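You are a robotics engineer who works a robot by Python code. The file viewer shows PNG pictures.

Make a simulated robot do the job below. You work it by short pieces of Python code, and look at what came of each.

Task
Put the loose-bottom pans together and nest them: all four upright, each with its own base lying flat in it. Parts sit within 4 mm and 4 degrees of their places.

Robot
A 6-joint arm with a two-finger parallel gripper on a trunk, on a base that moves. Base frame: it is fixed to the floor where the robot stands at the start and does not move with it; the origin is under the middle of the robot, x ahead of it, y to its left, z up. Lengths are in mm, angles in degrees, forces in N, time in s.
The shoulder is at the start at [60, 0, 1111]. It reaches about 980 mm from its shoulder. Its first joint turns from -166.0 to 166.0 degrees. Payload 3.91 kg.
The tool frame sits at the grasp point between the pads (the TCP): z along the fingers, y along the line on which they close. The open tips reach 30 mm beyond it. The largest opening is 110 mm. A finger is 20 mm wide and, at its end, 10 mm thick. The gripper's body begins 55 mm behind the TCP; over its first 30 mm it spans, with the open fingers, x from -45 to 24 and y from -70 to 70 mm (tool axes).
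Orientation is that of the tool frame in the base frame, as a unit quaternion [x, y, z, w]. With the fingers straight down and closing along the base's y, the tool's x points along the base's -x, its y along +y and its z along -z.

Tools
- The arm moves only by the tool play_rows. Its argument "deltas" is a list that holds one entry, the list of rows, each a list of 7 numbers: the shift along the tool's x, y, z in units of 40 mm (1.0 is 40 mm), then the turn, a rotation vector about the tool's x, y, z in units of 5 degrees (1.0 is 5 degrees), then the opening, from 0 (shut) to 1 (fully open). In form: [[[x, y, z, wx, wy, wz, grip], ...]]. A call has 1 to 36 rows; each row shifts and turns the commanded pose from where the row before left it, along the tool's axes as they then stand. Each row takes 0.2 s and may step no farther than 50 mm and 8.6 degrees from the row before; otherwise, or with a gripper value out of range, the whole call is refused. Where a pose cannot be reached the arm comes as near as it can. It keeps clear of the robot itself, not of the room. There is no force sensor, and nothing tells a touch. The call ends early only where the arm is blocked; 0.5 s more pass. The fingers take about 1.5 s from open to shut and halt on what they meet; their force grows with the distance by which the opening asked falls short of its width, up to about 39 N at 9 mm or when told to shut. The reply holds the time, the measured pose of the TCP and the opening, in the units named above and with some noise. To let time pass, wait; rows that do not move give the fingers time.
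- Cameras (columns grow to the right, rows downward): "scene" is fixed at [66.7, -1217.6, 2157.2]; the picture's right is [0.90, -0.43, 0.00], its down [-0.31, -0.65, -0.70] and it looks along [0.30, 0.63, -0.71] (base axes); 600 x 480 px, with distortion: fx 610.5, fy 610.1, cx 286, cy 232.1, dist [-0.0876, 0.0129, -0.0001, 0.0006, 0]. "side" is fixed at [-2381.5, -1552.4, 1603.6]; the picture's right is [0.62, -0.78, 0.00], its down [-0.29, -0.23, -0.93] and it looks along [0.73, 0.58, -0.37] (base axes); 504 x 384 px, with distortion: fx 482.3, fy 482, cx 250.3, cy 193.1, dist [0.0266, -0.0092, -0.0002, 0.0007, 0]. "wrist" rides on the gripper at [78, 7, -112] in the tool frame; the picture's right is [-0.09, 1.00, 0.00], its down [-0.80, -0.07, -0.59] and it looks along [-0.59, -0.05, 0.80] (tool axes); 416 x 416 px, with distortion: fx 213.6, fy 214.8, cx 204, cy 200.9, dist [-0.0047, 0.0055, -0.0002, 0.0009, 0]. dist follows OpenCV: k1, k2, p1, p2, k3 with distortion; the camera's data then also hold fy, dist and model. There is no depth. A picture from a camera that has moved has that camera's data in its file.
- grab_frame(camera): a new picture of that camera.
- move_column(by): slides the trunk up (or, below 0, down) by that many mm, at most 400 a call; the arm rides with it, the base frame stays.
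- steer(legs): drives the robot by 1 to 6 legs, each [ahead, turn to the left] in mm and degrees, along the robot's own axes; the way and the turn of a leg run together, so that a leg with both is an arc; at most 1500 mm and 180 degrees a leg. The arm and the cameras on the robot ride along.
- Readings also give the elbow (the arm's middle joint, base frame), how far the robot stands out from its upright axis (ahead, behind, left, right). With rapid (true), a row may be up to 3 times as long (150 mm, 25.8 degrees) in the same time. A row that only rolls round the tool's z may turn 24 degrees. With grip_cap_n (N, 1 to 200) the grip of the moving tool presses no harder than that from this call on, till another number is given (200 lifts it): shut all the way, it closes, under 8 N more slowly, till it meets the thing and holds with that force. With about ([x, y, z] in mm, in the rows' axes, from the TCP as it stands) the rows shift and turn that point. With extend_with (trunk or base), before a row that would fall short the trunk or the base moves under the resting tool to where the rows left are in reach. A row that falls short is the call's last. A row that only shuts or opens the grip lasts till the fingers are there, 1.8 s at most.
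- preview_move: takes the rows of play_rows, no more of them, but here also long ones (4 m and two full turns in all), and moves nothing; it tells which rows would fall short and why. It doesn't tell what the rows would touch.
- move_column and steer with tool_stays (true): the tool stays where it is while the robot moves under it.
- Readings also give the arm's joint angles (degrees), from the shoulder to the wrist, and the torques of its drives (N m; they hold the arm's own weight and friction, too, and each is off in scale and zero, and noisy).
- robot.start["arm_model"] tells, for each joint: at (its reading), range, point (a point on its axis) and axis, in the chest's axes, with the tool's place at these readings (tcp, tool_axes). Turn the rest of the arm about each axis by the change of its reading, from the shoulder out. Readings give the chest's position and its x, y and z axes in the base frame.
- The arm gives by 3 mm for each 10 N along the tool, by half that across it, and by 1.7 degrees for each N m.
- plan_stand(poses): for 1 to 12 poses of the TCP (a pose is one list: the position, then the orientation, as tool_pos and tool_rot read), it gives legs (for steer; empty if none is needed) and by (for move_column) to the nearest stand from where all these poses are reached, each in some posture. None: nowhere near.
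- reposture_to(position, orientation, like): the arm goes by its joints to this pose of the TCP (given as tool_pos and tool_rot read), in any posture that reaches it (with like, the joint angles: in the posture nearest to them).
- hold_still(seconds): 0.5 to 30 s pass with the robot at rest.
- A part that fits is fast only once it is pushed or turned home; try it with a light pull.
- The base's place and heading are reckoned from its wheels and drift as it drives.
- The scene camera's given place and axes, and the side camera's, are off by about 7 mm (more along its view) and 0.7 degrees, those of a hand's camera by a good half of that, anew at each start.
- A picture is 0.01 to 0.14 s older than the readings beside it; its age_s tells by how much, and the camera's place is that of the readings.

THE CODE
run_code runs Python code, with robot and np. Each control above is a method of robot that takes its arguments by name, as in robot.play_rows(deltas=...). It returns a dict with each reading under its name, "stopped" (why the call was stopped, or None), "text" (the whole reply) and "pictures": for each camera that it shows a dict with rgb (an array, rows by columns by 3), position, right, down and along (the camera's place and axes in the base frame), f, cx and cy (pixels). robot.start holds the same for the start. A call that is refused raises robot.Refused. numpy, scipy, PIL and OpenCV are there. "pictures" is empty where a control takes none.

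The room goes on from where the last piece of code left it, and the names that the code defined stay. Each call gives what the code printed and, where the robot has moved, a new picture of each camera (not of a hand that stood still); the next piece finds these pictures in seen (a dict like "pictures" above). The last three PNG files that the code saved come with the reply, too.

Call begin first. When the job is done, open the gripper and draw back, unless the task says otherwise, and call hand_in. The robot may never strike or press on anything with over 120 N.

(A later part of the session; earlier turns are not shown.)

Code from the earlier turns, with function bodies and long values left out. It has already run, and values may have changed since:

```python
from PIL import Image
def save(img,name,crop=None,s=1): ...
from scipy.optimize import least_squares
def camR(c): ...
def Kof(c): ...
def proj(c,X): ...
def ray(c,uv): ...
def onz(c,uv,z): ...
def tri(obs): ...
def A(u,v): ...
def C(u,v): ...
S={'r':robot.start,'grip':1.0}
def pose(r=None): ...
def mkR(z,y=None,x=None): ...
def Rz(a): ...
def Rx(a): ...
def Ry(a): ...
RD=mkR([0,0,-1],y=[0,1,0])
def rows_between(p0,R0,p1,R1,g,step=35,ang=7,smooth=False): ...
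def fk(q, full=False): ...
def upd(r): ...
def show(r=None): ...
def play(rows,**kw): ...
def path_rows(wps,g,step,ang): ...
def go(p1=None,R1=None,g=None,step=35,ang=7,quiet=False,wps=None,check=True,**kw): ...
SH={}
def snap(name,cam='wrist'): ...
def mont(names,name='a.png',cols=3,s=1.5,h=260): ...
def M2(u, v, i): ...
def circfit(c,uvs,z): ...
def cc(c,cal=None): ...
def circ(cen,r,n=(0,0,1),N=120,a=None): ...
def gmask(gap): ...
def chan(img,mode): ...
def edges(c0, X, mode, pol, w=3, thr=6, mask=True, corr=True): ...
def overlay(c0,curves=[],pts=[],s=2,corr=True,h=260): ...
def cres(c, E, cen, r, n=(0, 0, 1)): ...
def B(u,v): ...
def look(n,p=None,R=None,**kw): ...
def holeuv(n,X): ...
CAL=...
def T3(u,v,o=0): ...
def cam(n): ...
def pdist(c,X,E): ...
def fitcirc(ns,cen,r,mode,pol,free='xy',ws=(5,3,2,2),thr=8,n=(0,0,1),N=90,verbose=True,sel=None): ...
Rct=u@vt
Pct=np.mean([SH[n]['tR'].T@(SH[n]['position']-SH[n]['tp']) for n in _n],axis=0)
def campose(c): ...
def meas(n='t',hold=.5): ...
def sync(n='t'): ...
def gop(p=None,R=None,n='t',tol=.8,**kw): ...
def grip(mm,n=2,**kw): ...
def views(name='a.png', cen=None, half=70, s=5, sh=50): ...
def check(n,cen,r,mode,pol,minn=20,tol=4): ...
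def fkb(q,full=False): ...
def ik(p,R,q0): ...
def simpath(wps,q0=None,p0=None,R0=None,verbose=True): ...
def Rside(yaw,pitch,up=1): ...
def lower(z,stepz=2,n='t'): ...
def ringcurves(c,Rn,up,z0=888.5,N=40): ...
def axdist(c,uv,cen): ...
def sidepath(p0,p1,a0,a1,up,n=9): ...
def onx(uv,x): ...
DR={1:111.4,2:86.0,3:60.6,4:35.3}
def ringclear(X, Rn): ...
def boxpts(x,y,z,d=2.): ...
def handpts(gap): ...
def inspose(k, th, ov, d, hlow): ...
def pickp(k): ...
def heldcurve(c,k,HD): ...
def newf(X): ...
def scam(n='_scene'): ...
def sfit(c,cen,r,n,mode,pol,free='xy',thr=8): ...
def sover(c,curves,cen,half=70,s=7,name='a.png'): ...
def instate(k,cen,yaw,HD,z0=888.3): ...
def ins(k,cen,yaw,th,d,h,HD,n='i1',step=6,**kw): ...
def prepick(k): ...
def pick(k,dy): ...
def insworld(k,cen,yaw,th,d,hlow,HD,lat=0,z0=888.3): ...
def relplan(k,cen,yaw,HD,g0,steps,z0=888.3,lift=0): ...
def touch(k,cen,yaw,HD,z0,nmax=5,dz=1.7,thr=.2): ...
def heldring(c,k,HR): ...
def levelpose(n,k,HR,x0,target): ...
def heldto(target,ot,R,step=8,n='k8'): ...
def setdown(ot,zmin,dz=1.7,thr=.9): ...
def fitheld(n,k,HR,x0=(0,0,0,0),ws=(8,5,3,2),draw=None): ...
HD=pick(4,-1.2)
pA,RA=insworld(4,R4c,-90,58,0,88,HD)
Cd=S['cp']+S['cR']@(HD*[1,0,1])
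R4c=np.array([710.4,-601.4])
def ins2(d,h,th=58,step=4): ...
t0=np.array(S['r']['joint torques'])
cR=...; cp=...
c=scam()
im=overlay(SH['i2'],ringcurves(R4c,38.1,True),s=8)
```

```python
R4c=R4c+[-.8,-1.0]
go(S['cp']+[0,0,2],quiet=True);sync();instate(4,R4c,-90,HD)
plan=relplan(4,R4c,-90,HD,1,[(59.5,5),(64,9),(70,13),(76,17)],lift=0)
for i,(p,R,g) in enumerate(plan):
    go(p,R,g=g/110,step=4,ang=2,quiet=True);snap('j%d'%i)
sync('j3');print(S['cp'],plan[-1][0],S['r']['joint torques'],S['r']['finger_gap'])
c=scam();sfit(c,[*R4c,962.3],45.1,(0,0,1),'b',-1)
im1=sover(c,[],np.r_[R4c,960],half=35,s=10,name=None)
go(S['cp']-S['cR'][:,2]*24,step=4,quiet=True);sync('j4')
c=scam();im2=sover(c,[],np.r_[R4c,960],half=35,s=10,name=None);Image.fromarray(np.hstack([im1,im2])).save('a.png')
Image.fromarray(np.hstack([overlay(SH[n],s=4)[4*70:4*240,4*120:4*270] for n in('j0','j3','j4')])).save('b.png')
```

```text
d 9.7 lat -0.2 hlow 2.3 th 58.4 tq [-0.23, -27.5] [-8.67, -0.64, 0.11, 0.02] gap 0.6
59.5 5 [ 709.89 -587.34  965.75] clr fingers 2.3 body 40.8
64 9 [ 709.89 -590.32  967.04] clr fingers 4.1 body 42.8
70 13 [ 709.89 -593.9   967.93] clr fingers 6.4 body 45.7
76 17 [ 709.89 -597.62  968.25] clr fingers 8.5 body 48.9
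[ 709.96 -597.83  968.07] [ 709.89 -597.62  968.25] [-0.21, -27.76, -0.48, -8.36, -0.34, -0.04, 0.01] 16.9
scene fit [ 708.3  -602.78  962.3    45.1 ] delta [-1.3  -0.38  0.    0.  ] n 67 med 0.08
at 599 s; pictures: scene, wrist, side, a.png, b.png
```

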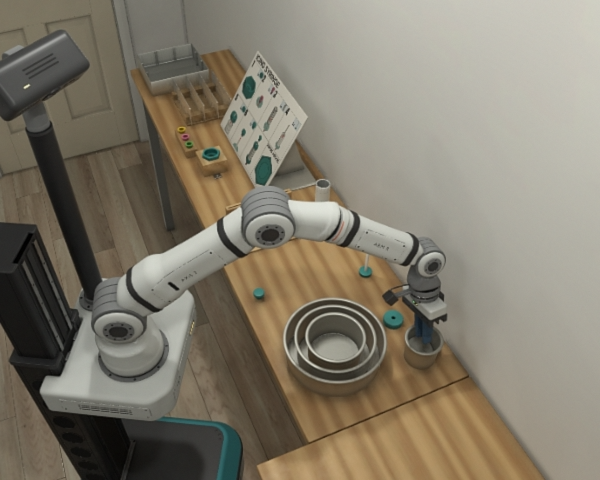

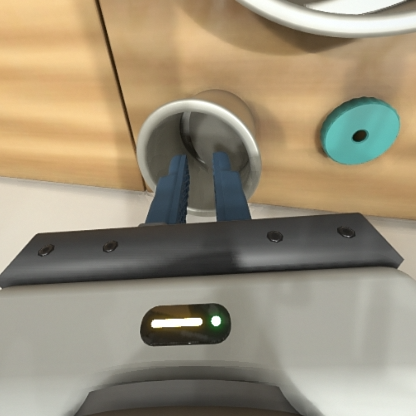

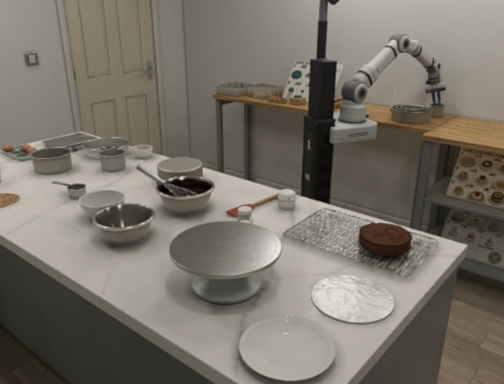

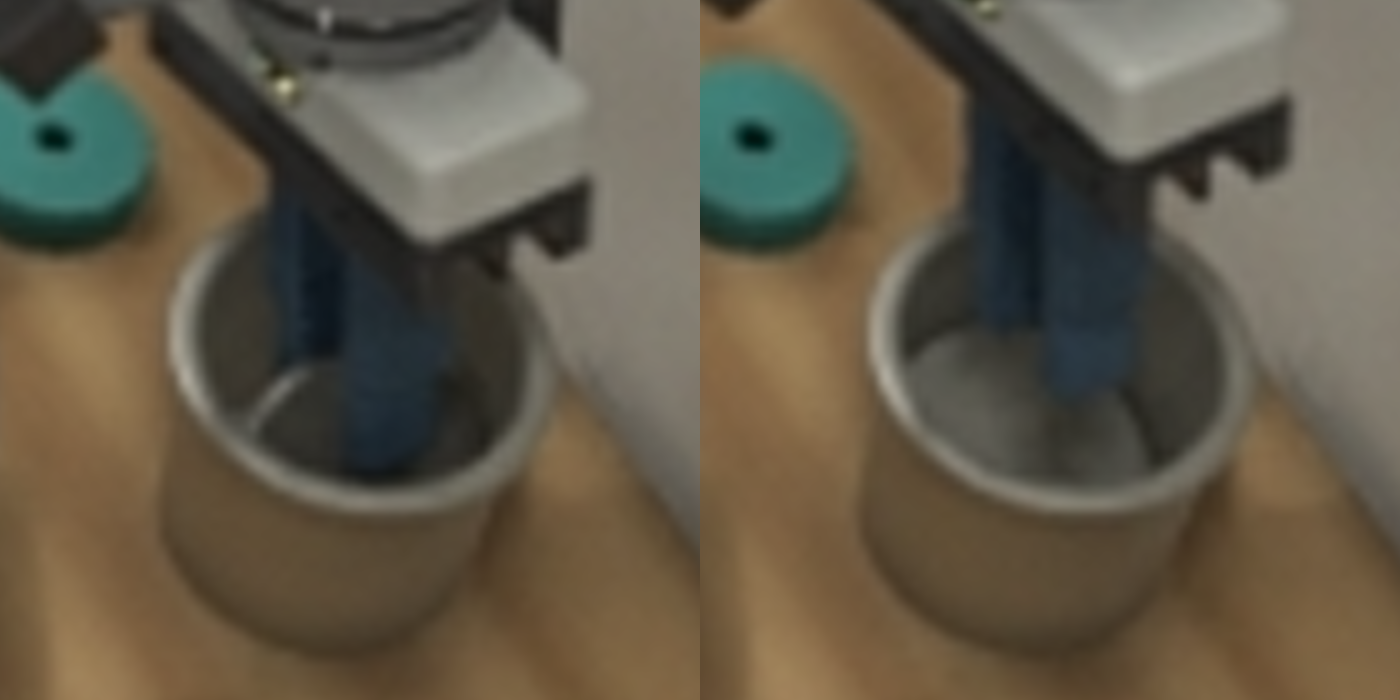

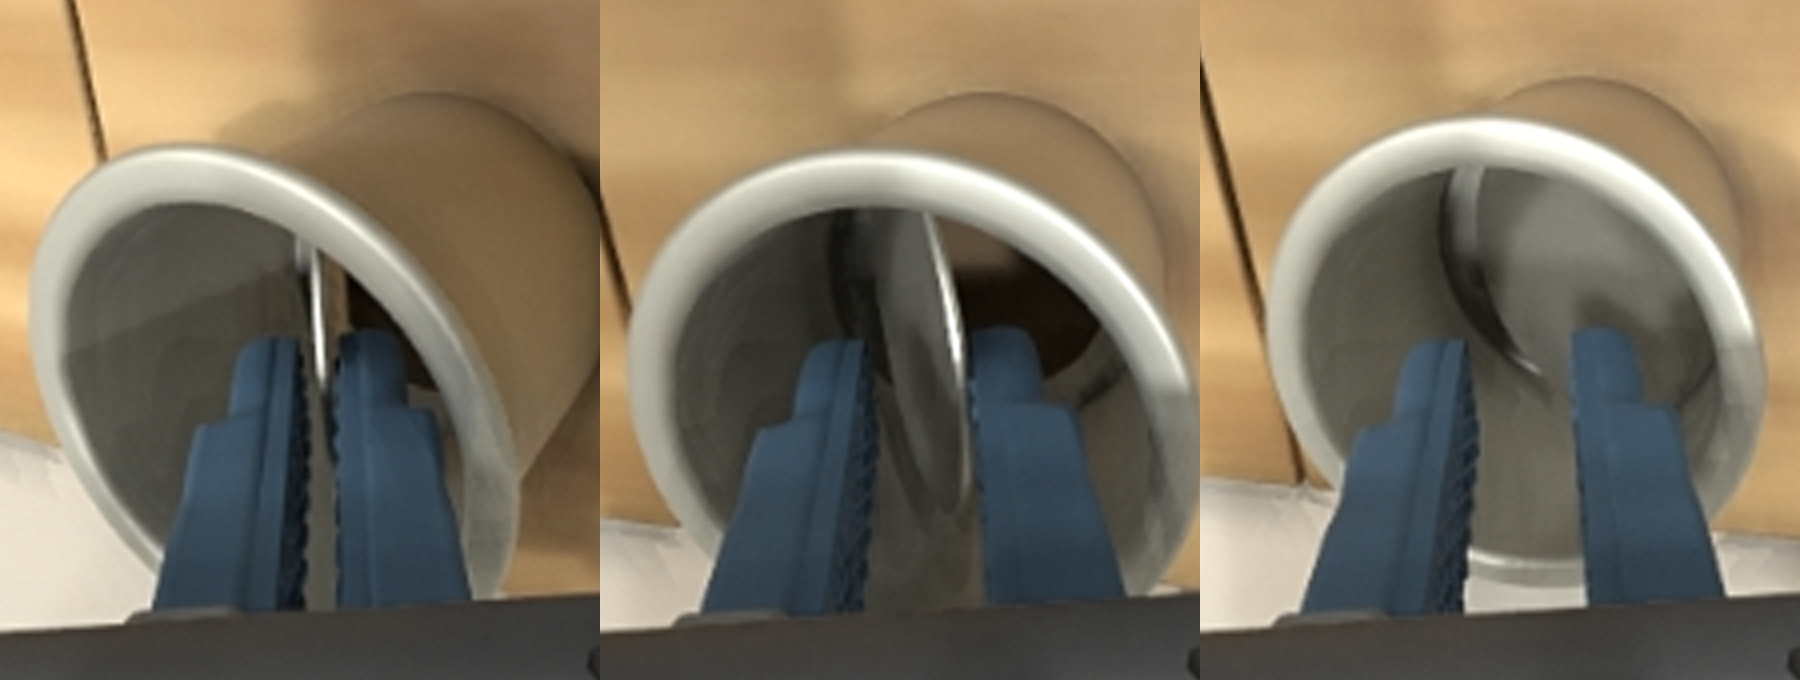

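```python
go(S['cp']+[0,0,45],step=10,quiet=True)
Rv=Ry(12)@RD
def camover(R,cen,z,off=(0,0,0)):
    pc=Pct+Rct.T@CAL[:3];p=np.r_[cen,z]+np.array(off)-R@pc;return p
p=camover(Rv,R4c,1140,(-15,0,0));print(p)
go([720,-601,1050],RD,g=50/110,quiet=True);sync('n0')
go([700,-590,1040],Rz(90)@RD,ang=8,quiet=True);sync('n1')
go([700,-605,1040],Rz(-80)@RD,ang=8,quiet=True) if False else None
c=scam();_=sover(c,[],np.r_[R4c,940],half=35,s=10)
def crop(n,cen,half=55,s=8,curves=[]):
    im=overlay(SH[n],curves,s=s,h=416);u,v=proj(cc(SH[n]),cen)[0];u=int(np.clip(u,half,416-half));v=int(np.clip(v,half,416-half))
    return im[(v-half)*s:(v+half)*s,(u-half)*s:(u+half)*s]
Image.fromarray(np.hstack([crop(n,np.r_[R4c,940]) for n in('n0','n1')])).save('b.png')
```

```text
[ 740.85 -610.26 1019.42]
at 605 s; pictures: scene, wrist, side, a.png, b.png
```

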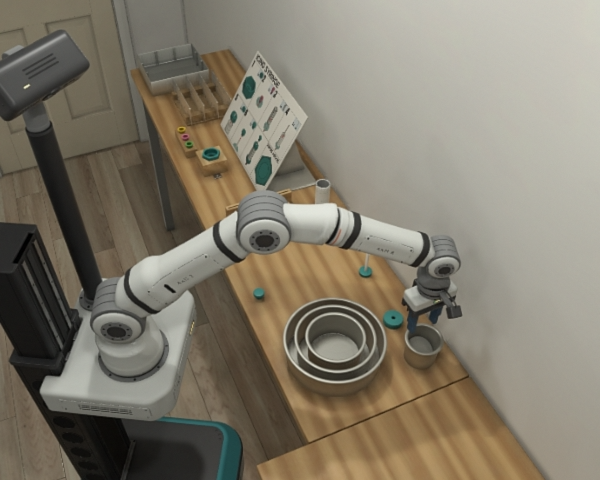

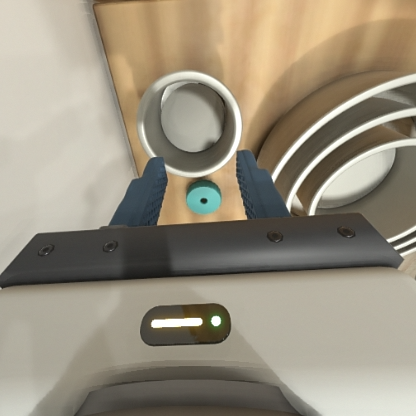

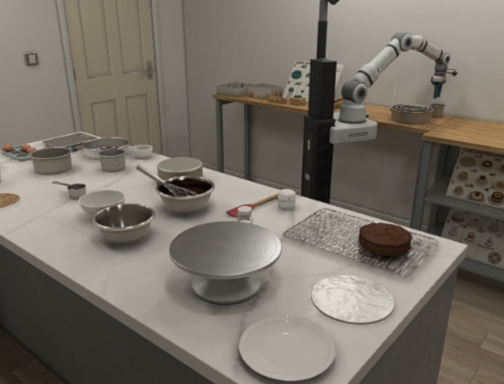

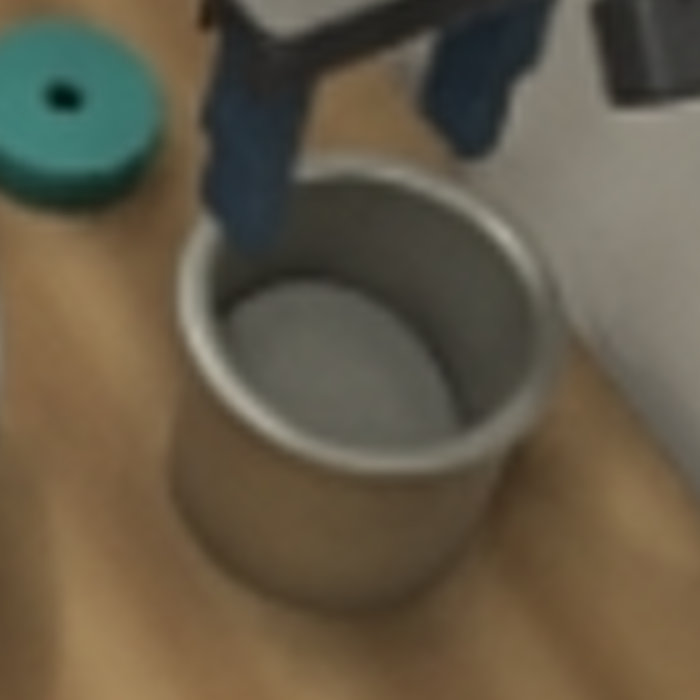

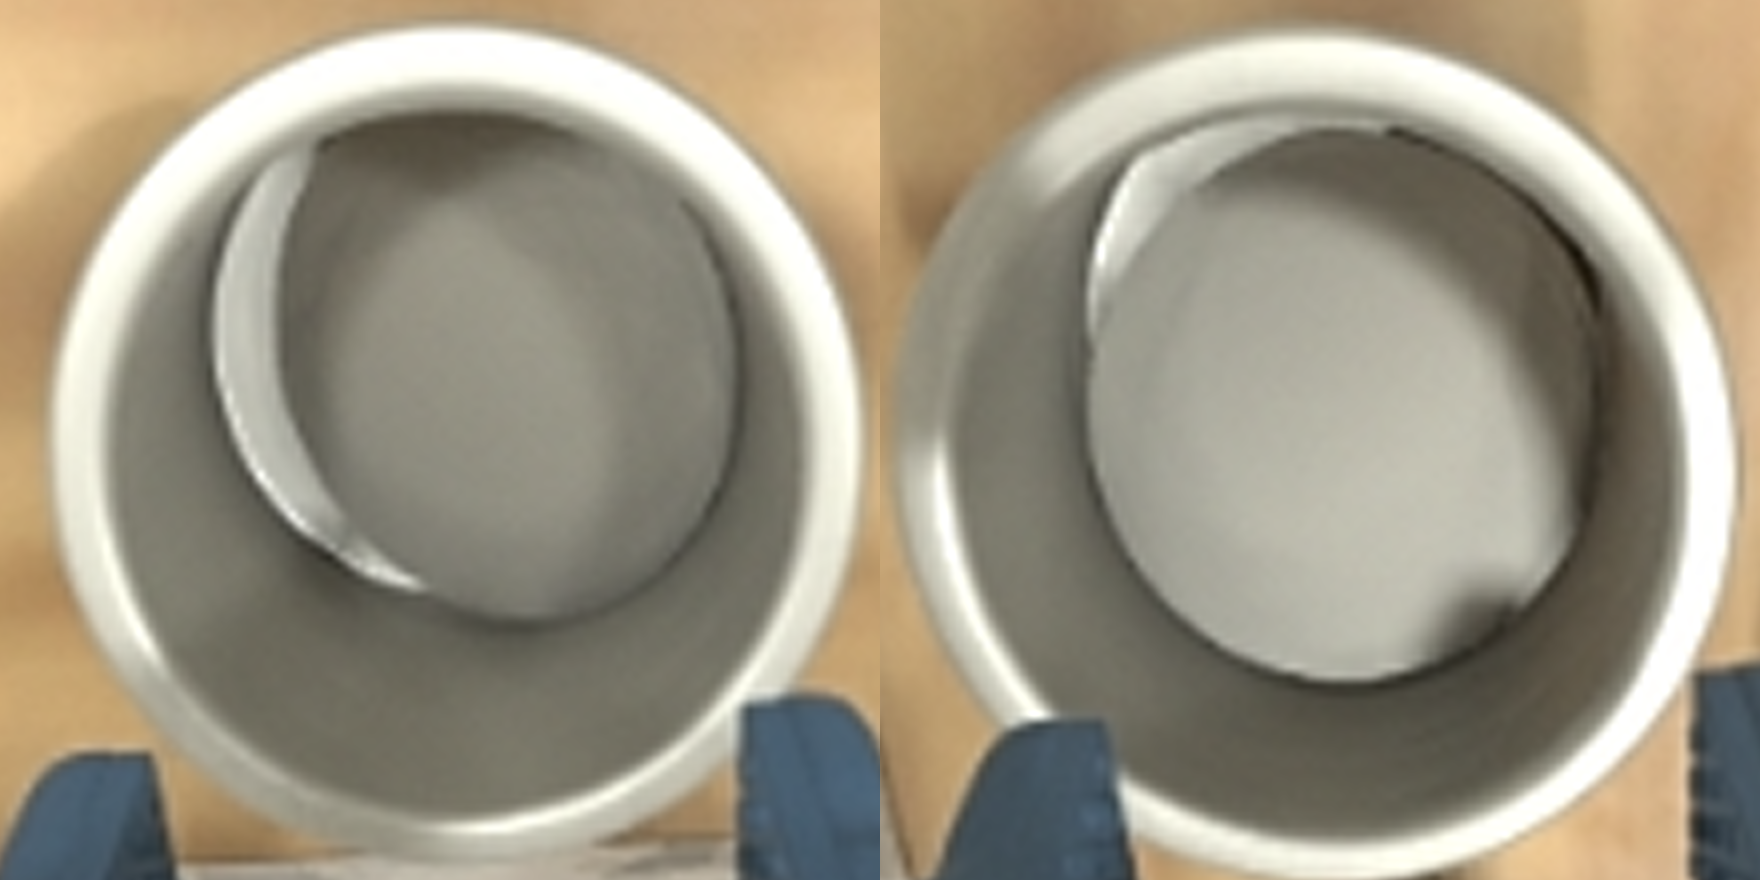

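```python
def cropuv(n,cen,pts,half=55,s=8,ox=0):
    u,v=proj(cc(SH[n]),cen)[0];u=int(np.clip(u,half,416-half));v=int(np.clip(v,half,416-half))
    return np.array([[(a-ox+.5)/s-.5+u-half,(b+.5)/s-.5+v-half] for a,b in pts])
cen=np.r_[R4c,940]
ob={'n0':cropuv('n0',cen,[(312,155),(283,240),(277,320),(293,420),(340,520),(430,596),(530,620),(640,590),(715,490),(738,380),(720,260),(683,203)]),
    'n1':cropuv('n1',cen,[(1095,335),(1130,260),(1200,185),(1300,133),(1390,133),(1500,182),(1590,290),(1585,500),(1520,605),(1350,682),(1230,655),(1130,555),(1088,420)],ox=880)}
rc={n:fitcirc([n],[*R4c,962.3],45.1,'b',-1,'xy')[:2] for n in ob};R4c=np.mean(list(rc.values()),axis=0)
def f(x): return np.concatenate([pdist(cc(SH[n]),circ(x[:3]+np.r_[rc[n],888.3],x[5],[x[3],x[4],1],N=720),E) for n,E in ob.items()]+[[(x[5]-35.8)*2]])
s=least_squares(f,[0,4,18,.1,-.5,35.8],loss='soft_l1');x=s.x;print(x,s.fun)
nn=np.array([x[3],x[4],1]);nn/=np.linalg.norm(nn);print('tilt',np.degrees(np.arccos(nn[2])),'low dir',np.degrees(np.arctan2(nn[1],nn[0])),'R4c',R4c)
X=circ(x[:3],x[5],nn,N=360);print('low',X[X[:,2].argmin()],'high',X[X[:,2].argmax()],'max r',np.hypot(X[:,0],X[:,1]).max())
JD=(x[:3].copy(),nn.copy())
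Image.fromarray(np.hstack([crop(n,cen,curves=[circ(x[:3]+np.r_[rc[n],888.3],x[5],nn,N=60)]) for n in ob])).save('b.png')
```

```text
['n0'] [ 709.01 -601.16  962.3    45.1 ] n 65 med 0.19
['n1'] [ 709.8  -601.72  962.3    45.1 ] n 67 med 0.16
[-0.16  4.68 16.82  0.03 -0.51 35.92] [-0.8   0.21  0.55  0.28 -0.5  -0.41 -0.04 -0.36  0.08 -0.16 -0.69  0.29 -0.15  0.29  0.57 -0.24 -0.1  -0.03 -0.78  0.69  0.53 -0.03 -0.23  0.25
  0.07  0.24]
tilt 27.009936421892306 low dir -86.63352844781082 R4c [ 709.4  -601.44]
low [  1.72 -27.27   0.51] high [-2.04 36.63 33.14] max r 37.46176366053968
at 605 s; pictures: b.png
```

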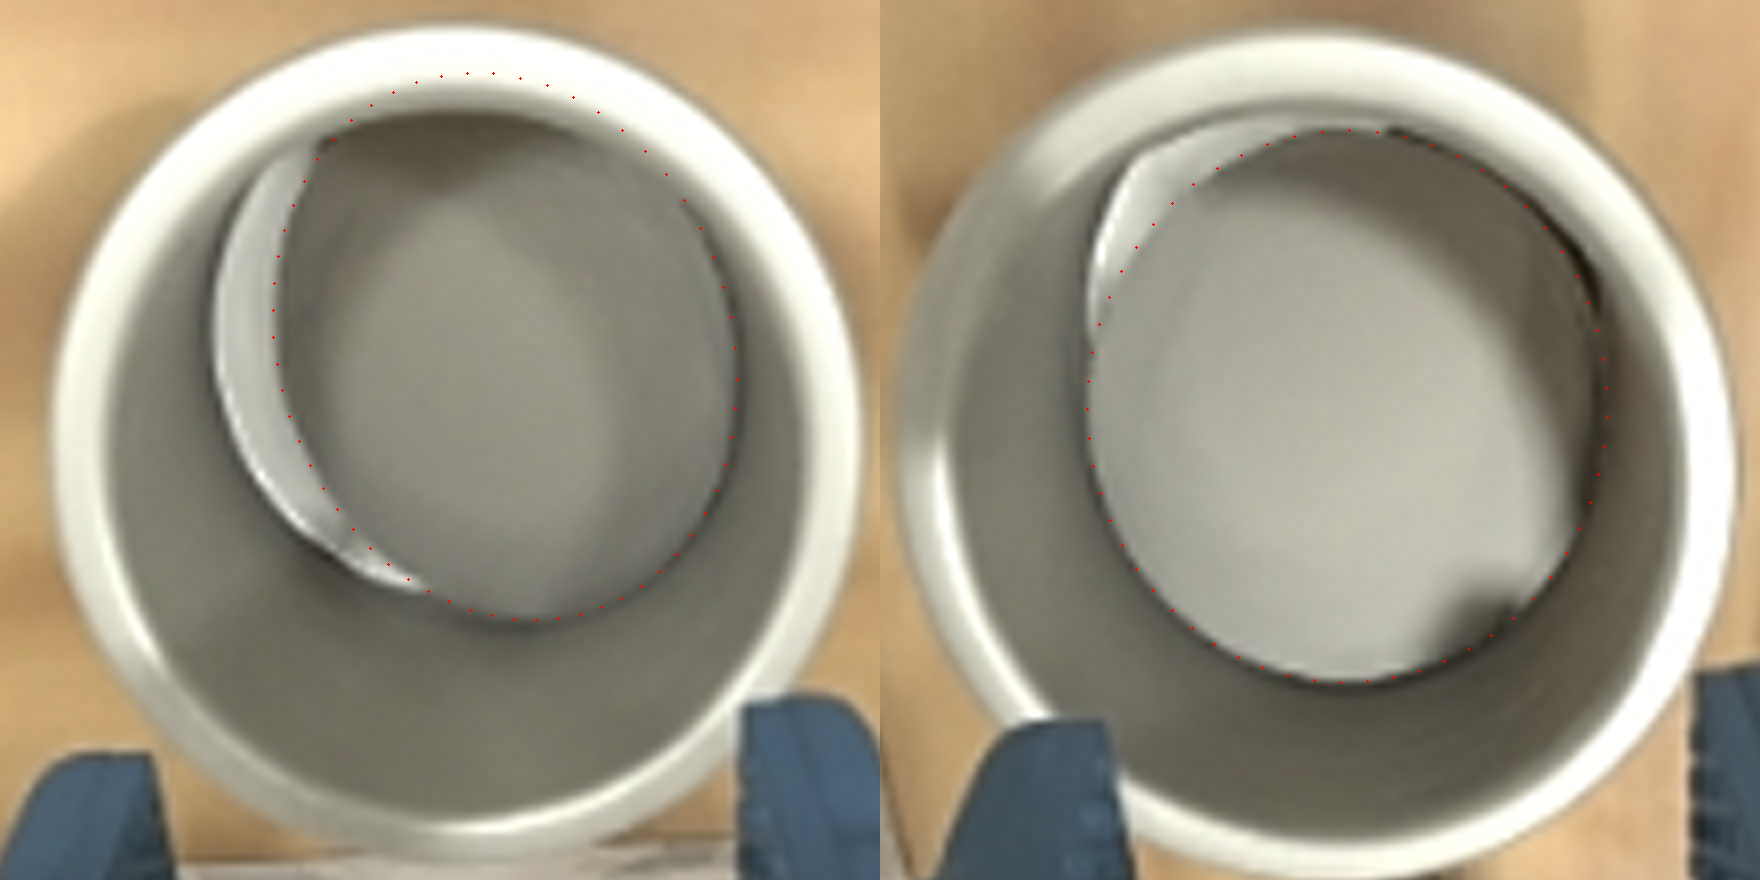

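```python
RQ=Rz(90)@RD;pq=R4c+[-1.2,22.5]
go([*pq,1020],RQ,g=0,quiet=True);grip(0);sync('q0')
rc0=check('q0',[*R4c,962.3],45.1,'b',-1);
go([*pq,985],RQ,step=6,quiet=True);sync('q1');print(S['cp']-[*pq,0],S['r']['joint torques'])
go([*pq,955],RQ,step=5,quiet=True);sync('q2');print(S['cp']-[*pq,0],S['r']['joint torques'])
t0=S['r']['joint torques'][1];cp,cR=S['cp'].copy(),S['cR'].copy();cp[:2]=pq
for i in range(12):
    go(cp-[0,0,1.7],cR,quiet=True);cp=S['cp'].copy();p,R=meas('q3');f_=(S['r']['joint torques'][1]-t0)/.68
    print('cmd %.1f'%cp[2],p-[*pq,0],'force %.1f'%f_)
    if f_>14: break
Image.fromarray(np.hstack([crop(n,np.r_[R4c,940],half=70,s=6) for n in('q2','q3')])).save('b.png')
c=scam();_=sover(c,[],np.r_[R4c,940],half=35,s=10)
```

```text
gap 0.0 pos [708.5, -577.2, 1020.4] tq [-0.23, -27.08, -0.31, -9.16, -0.11, -0.02, 0.03]
check [ 709.76 -600.5   962.3    45.1 ] good 60 of 61
[  0.19  -0.32 985.6 ] [-0.1, -28.15, -0.39, -8.83, -0.12, -0.03, 0.0]
[ -0.03  -0.37 953.73] [-0.22, -28.24, -0.3, -8.72, -0.13, -0.01, 0.03]
cmd 952.0 [  1.32  -0.19 953.24] force 2.1
cmd 950.3 [  0.67   0.32 952.91] force 5.8
cmd 948.6 [ -0.31  -0.32 952.16] force 7.8
cmd 946.9 [ -0.05  -0.56 951.47] force 9.8
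cmd 945.2 [  0.34  -1.72 951.55] force 11.5
cmd 943.5 [ -0.48  -0.88 950.91] force 15.1
at 616 s; pictures: scene, wrist, side, b.png, a.png
```

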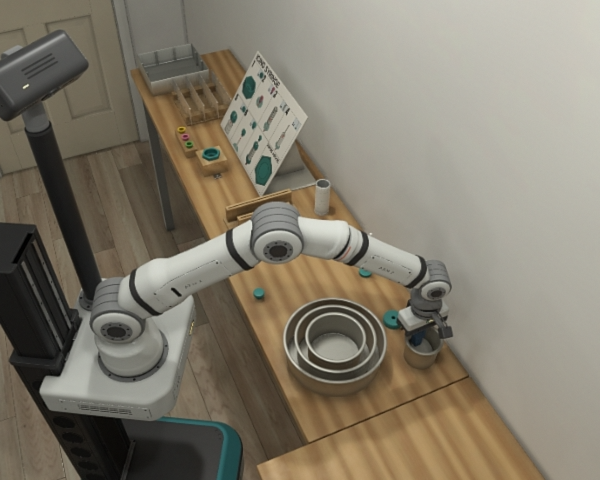

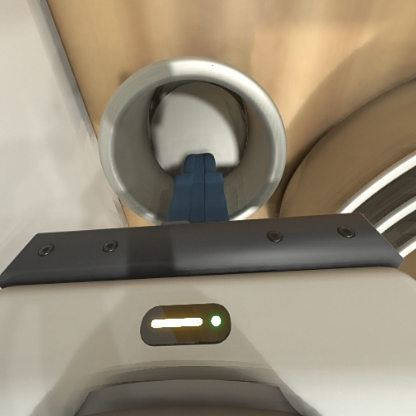

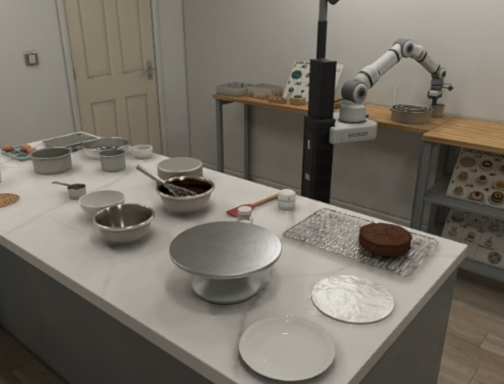

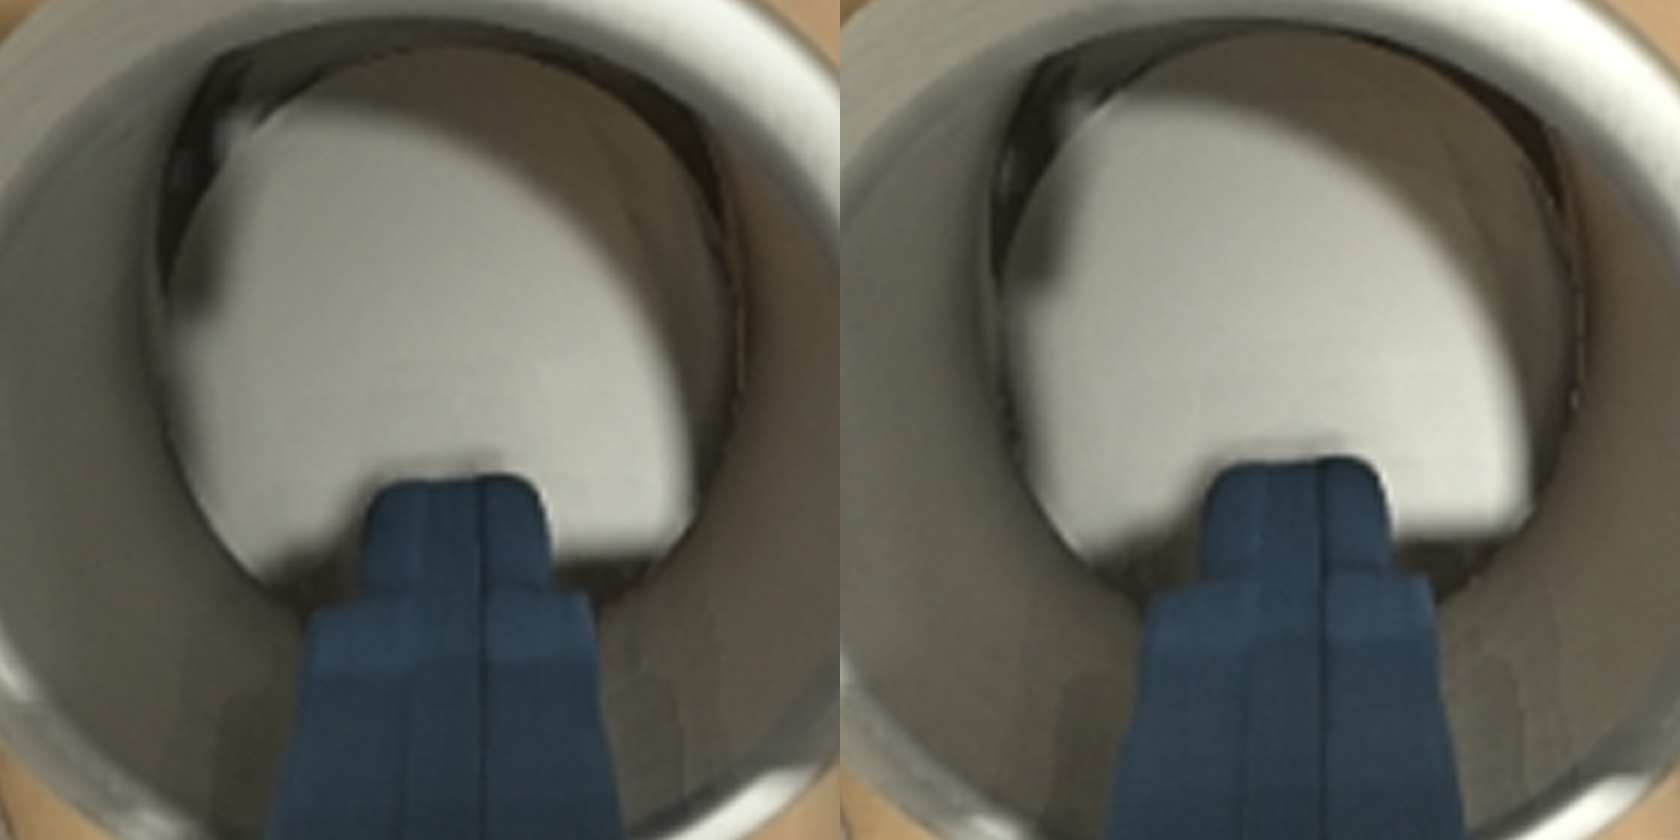

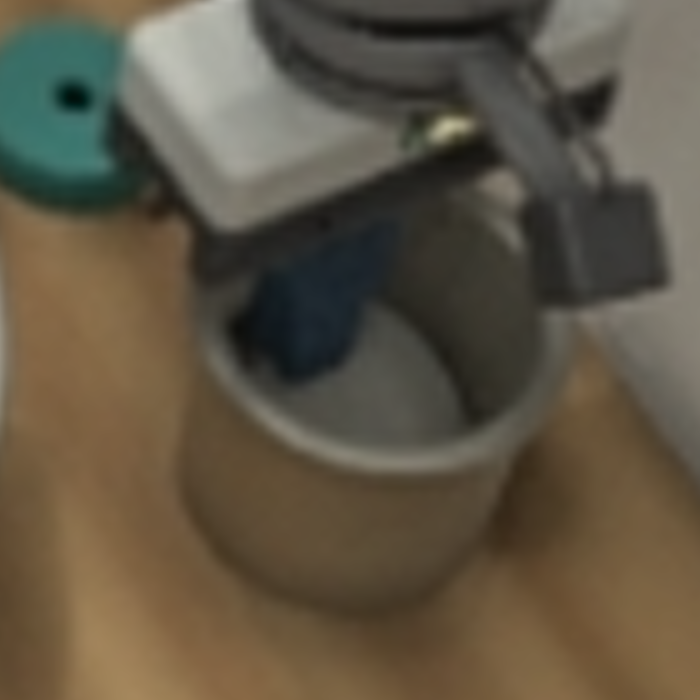

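```python
def press(nsteps,fmax,dz=1.7):
    for i in range(nsteps):
        go(S['cp']-[0,0,dz],quiet=True);p,R=meas('q3');f_=(S['r']['joint torques'][1]-t0)/.68
        print('cmd %.1f'%S['cp'][2],p-[*pq,0],'force %.1f'%f_,S['r']['joint torques'][4:6])
        if f_>fmax or f_<3: break
press(8,24)
Image.fromarray(np.hstack([crop(n,np.r_[R4c,940],half=70,s=6) for n in('q2','q3')])).save('b.png')
```

```text
cmd 941.8 [ -0.57  -1.08 950.64] force 17.0 [-0.49, 0.18]
cmd 940.1 [ -0.52  -1.04 950.47] force 19.2 [-0.2, 0.13]
cmd 938.4 [ -0.32  -1.22 950.36] force 22.5 [-0.18, 0.01]
cmd 936.7 [ -0.28  -1.2  950.21] force 24.3 [-0.17, 0.01]
at 620 s; pictures: scene, wrist, side, b.png
```

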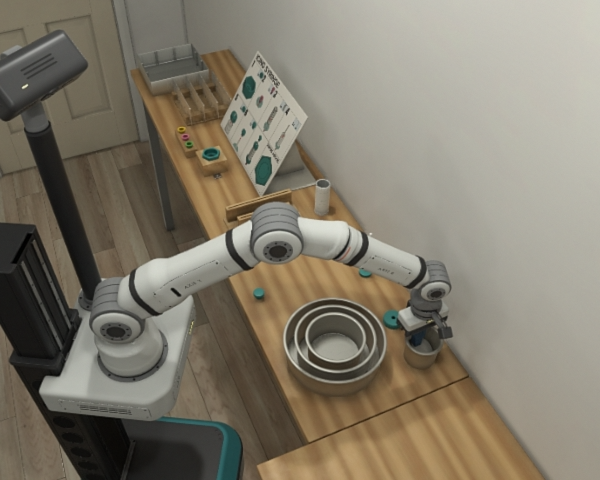

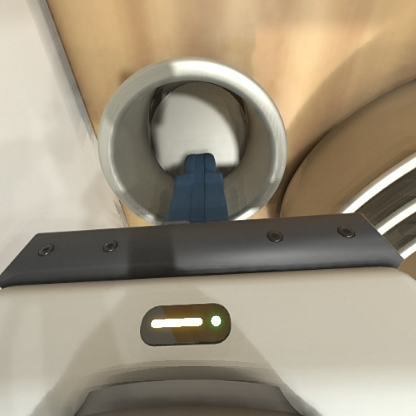

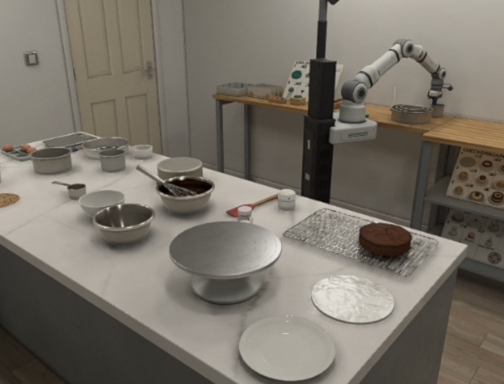

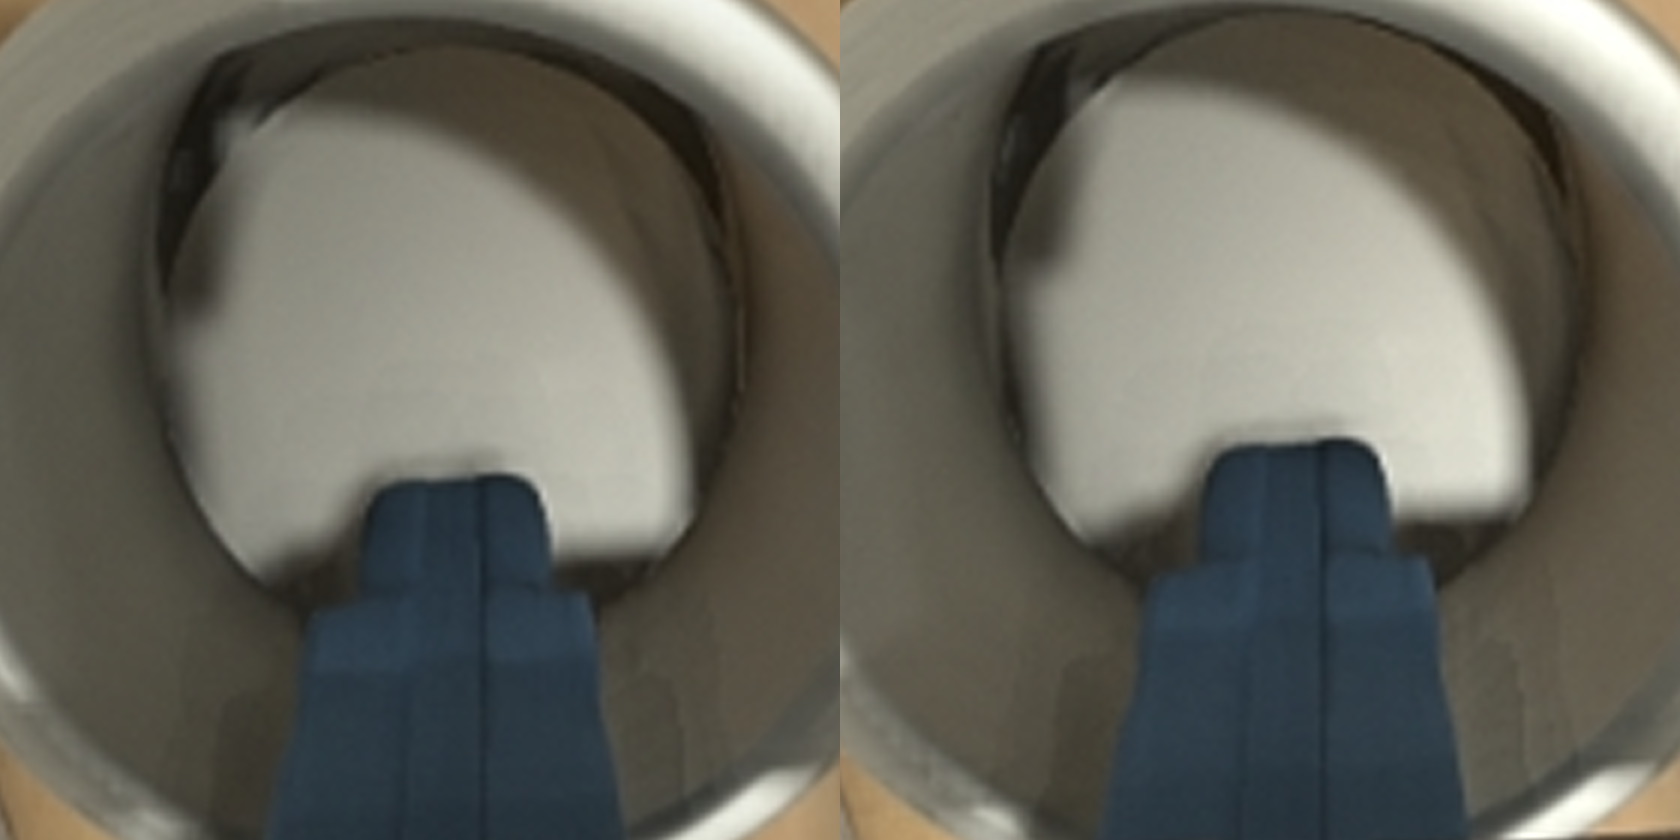

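```python
go(S['cp']+[0,0,20],step=3,quiet=True);sync('q4');print(S['cp'],S['r']['joint torques'])
go([*pq,1030],RQ,step=8,quiet=True)
go([706,-590,1040],RQ,g=50/110,quiet=True);sync('n1')
go([720,-601,1045],RD,ang=8,quiet=True);sync('n0')
def fitjam(ns,x0,ws=(3,2)):
    rc={n:fitcirc([n],[*R4c,962.3],45.1,'b',-1,'xy')[:2] for n in ns};x=np.array(x0,float)
    return rc
rc=fitjam(['n0','n1'],x)
Image.fromarray(np.hstack([crop(n,cen,curves=[circ(JD[0]+np.r_[rc[n],888.3],35.9,JD[1],N=60)]) for n in ob])).save('b.png')
```

```text
[ 706.92 -579.86  957.65] [-0.16, -27.64, -0.38, -8.79, -0.12, -0.03, 0.0]
['n0'] [ 710.76 -599.74  962.3    45.1 ] n 65 med 0.29
['n1'] [ 708.34 -599.61  962.3    45.1 ] n 66 med 0.1
at 630 s; pictures: scene, wrist, side, b.png
```

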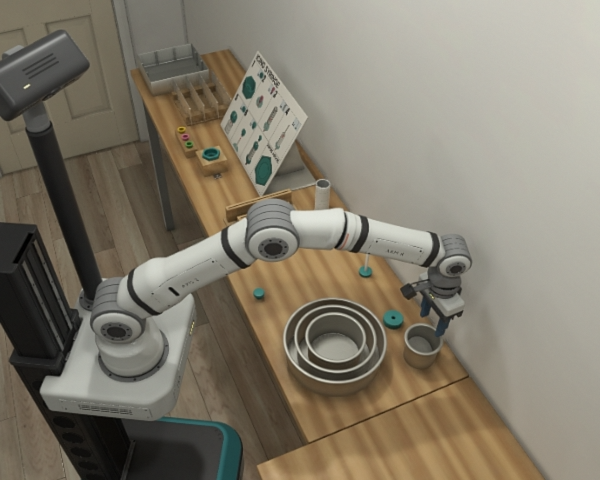

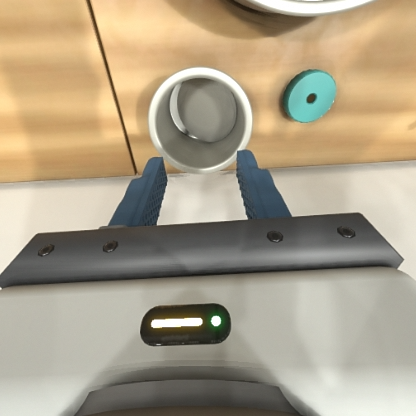

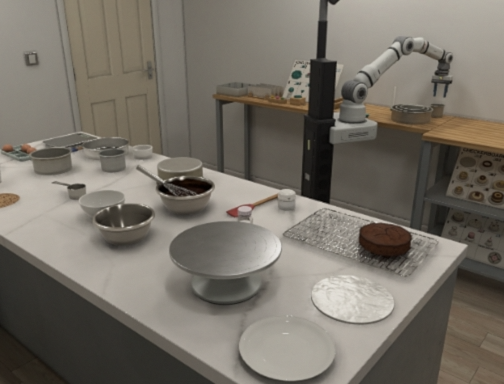

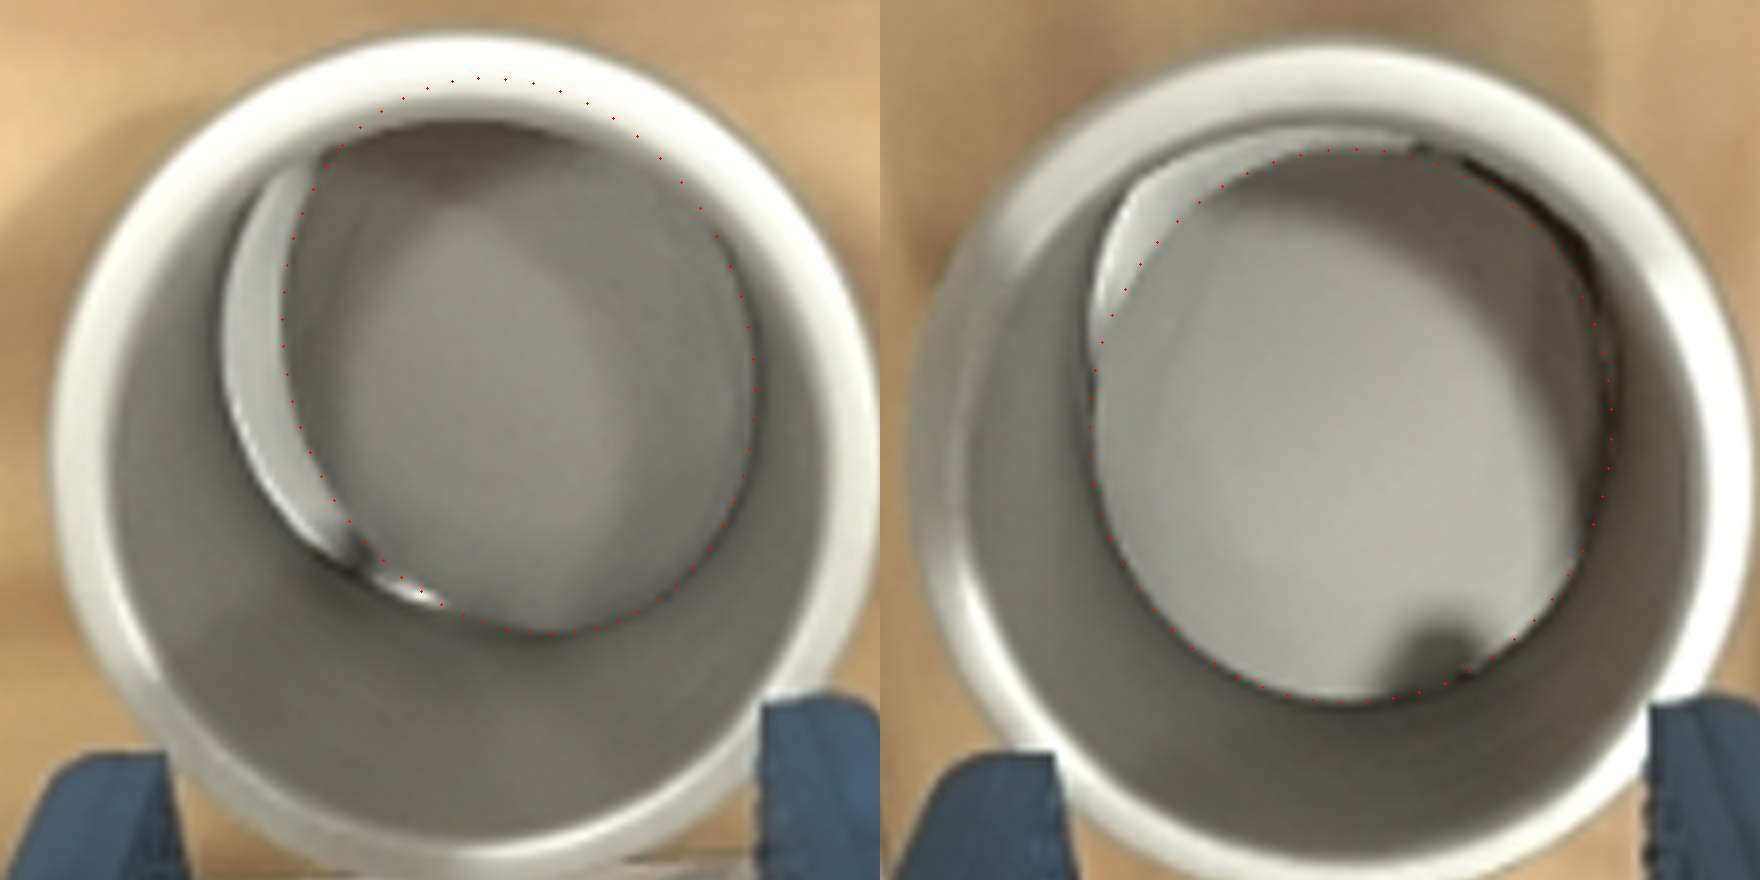

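```python
R4c=np.array([709.5,-599.8]);eH=Rz(3)@np.array([0,1.,0]);RQ=Rz(3)@RD
pq=R4c+eH[:2]*37.4
go([*pq,1012],RQ,g=19.5/110,quiet=True);sync('q0')
rc0=check('q0',[*R4c,962.3],45.1,'b',-1);R4c=(R4c+rc0)/2;pq=R4c+eH[:2]*37.4
go([*pq,998],RQ,step=6,quiet=True);sync('q1');print(S['cp']-[*pq,0],S['r']['finger_gap'])
go([*pq,984],RQ,step=4,quiet=True);sync('q1');print(S['cp']-[*pq,0],S['r']['joint torques'])
Image.fromarray(crop('q1',np.r_[R4c,940],half=70,s=6)).save('b.png')
c=scam();_=sover(c,[],np.r_[R4c,940],half=35,s=10)
```

```text
check [ 709.29 -601.14  962.3    45.1 ] good 49 of 53
[ -1.67   0.22 997.03] 19.3
[  1.31  -2.41 985.04] [-0.14, -27.64, -0.37, -8.64, -0.15, -0.05, 0.01]
at 634 s; pictures: scene, wrist, side, b.png, a.png
```

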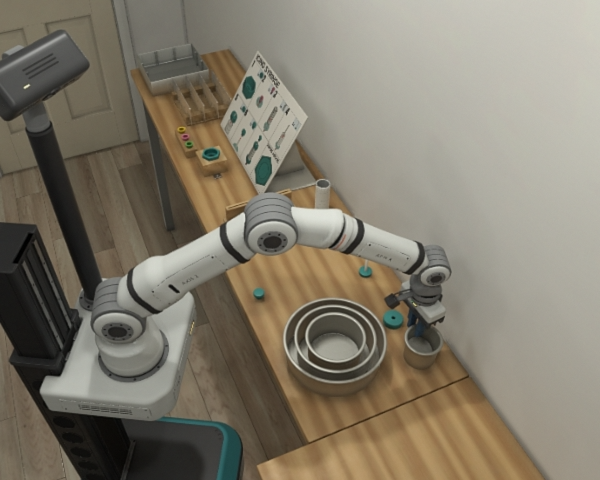

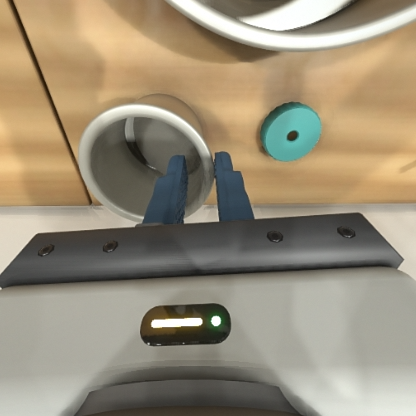

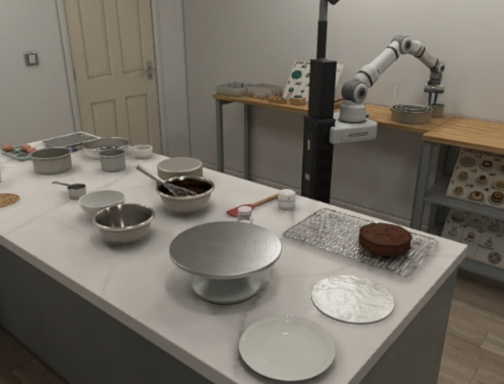

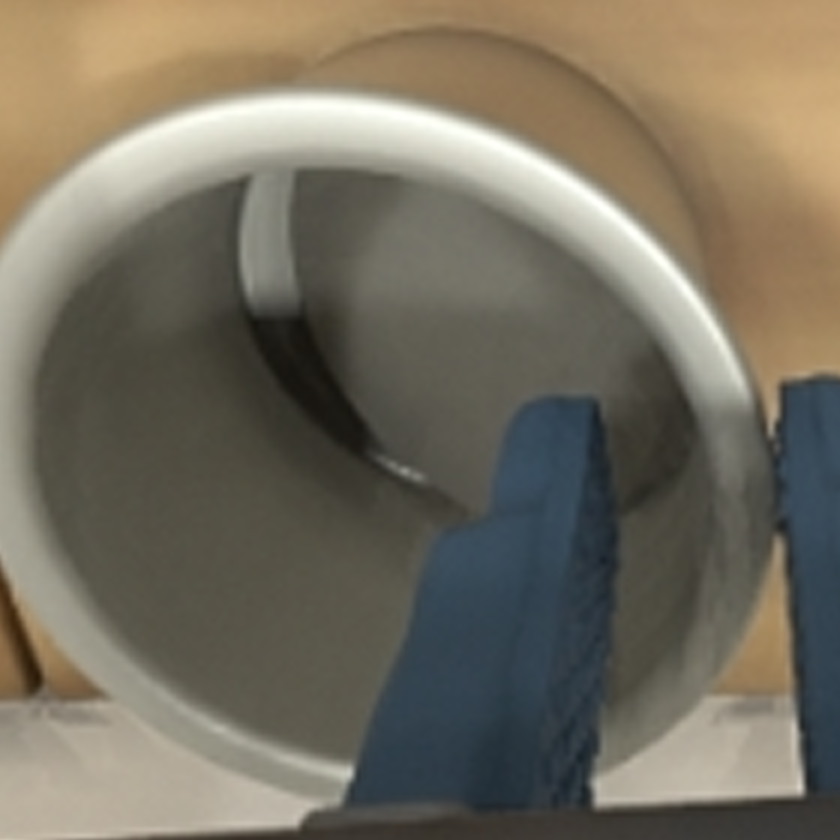

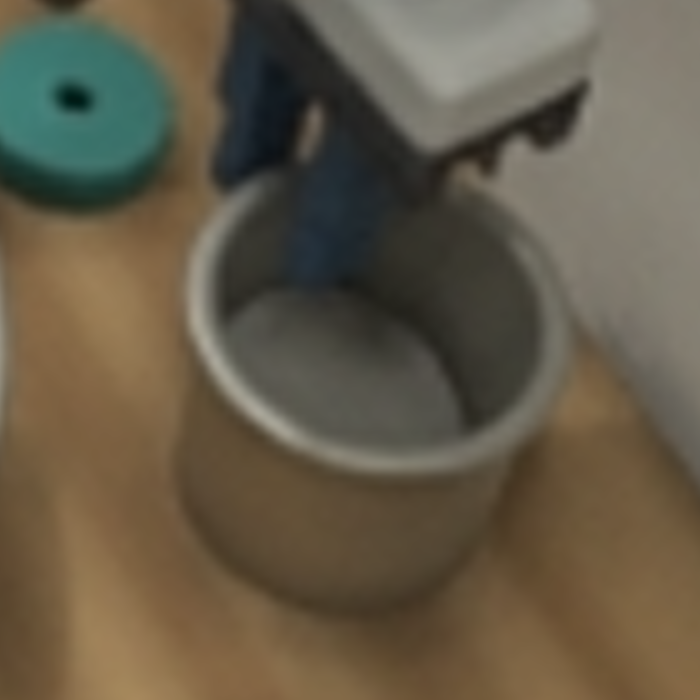

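```python
sync('u0')
from PIL import Image
Image.fromarray(SH['u0']['rgb']).resize((1248,1248),Image.BICUBIC).save('a.png')
print(S['cp'])
```

```text
[ 708.75 -565.54  985.05]
at 635 s; pictures: scene, wrist, side, a.png
```

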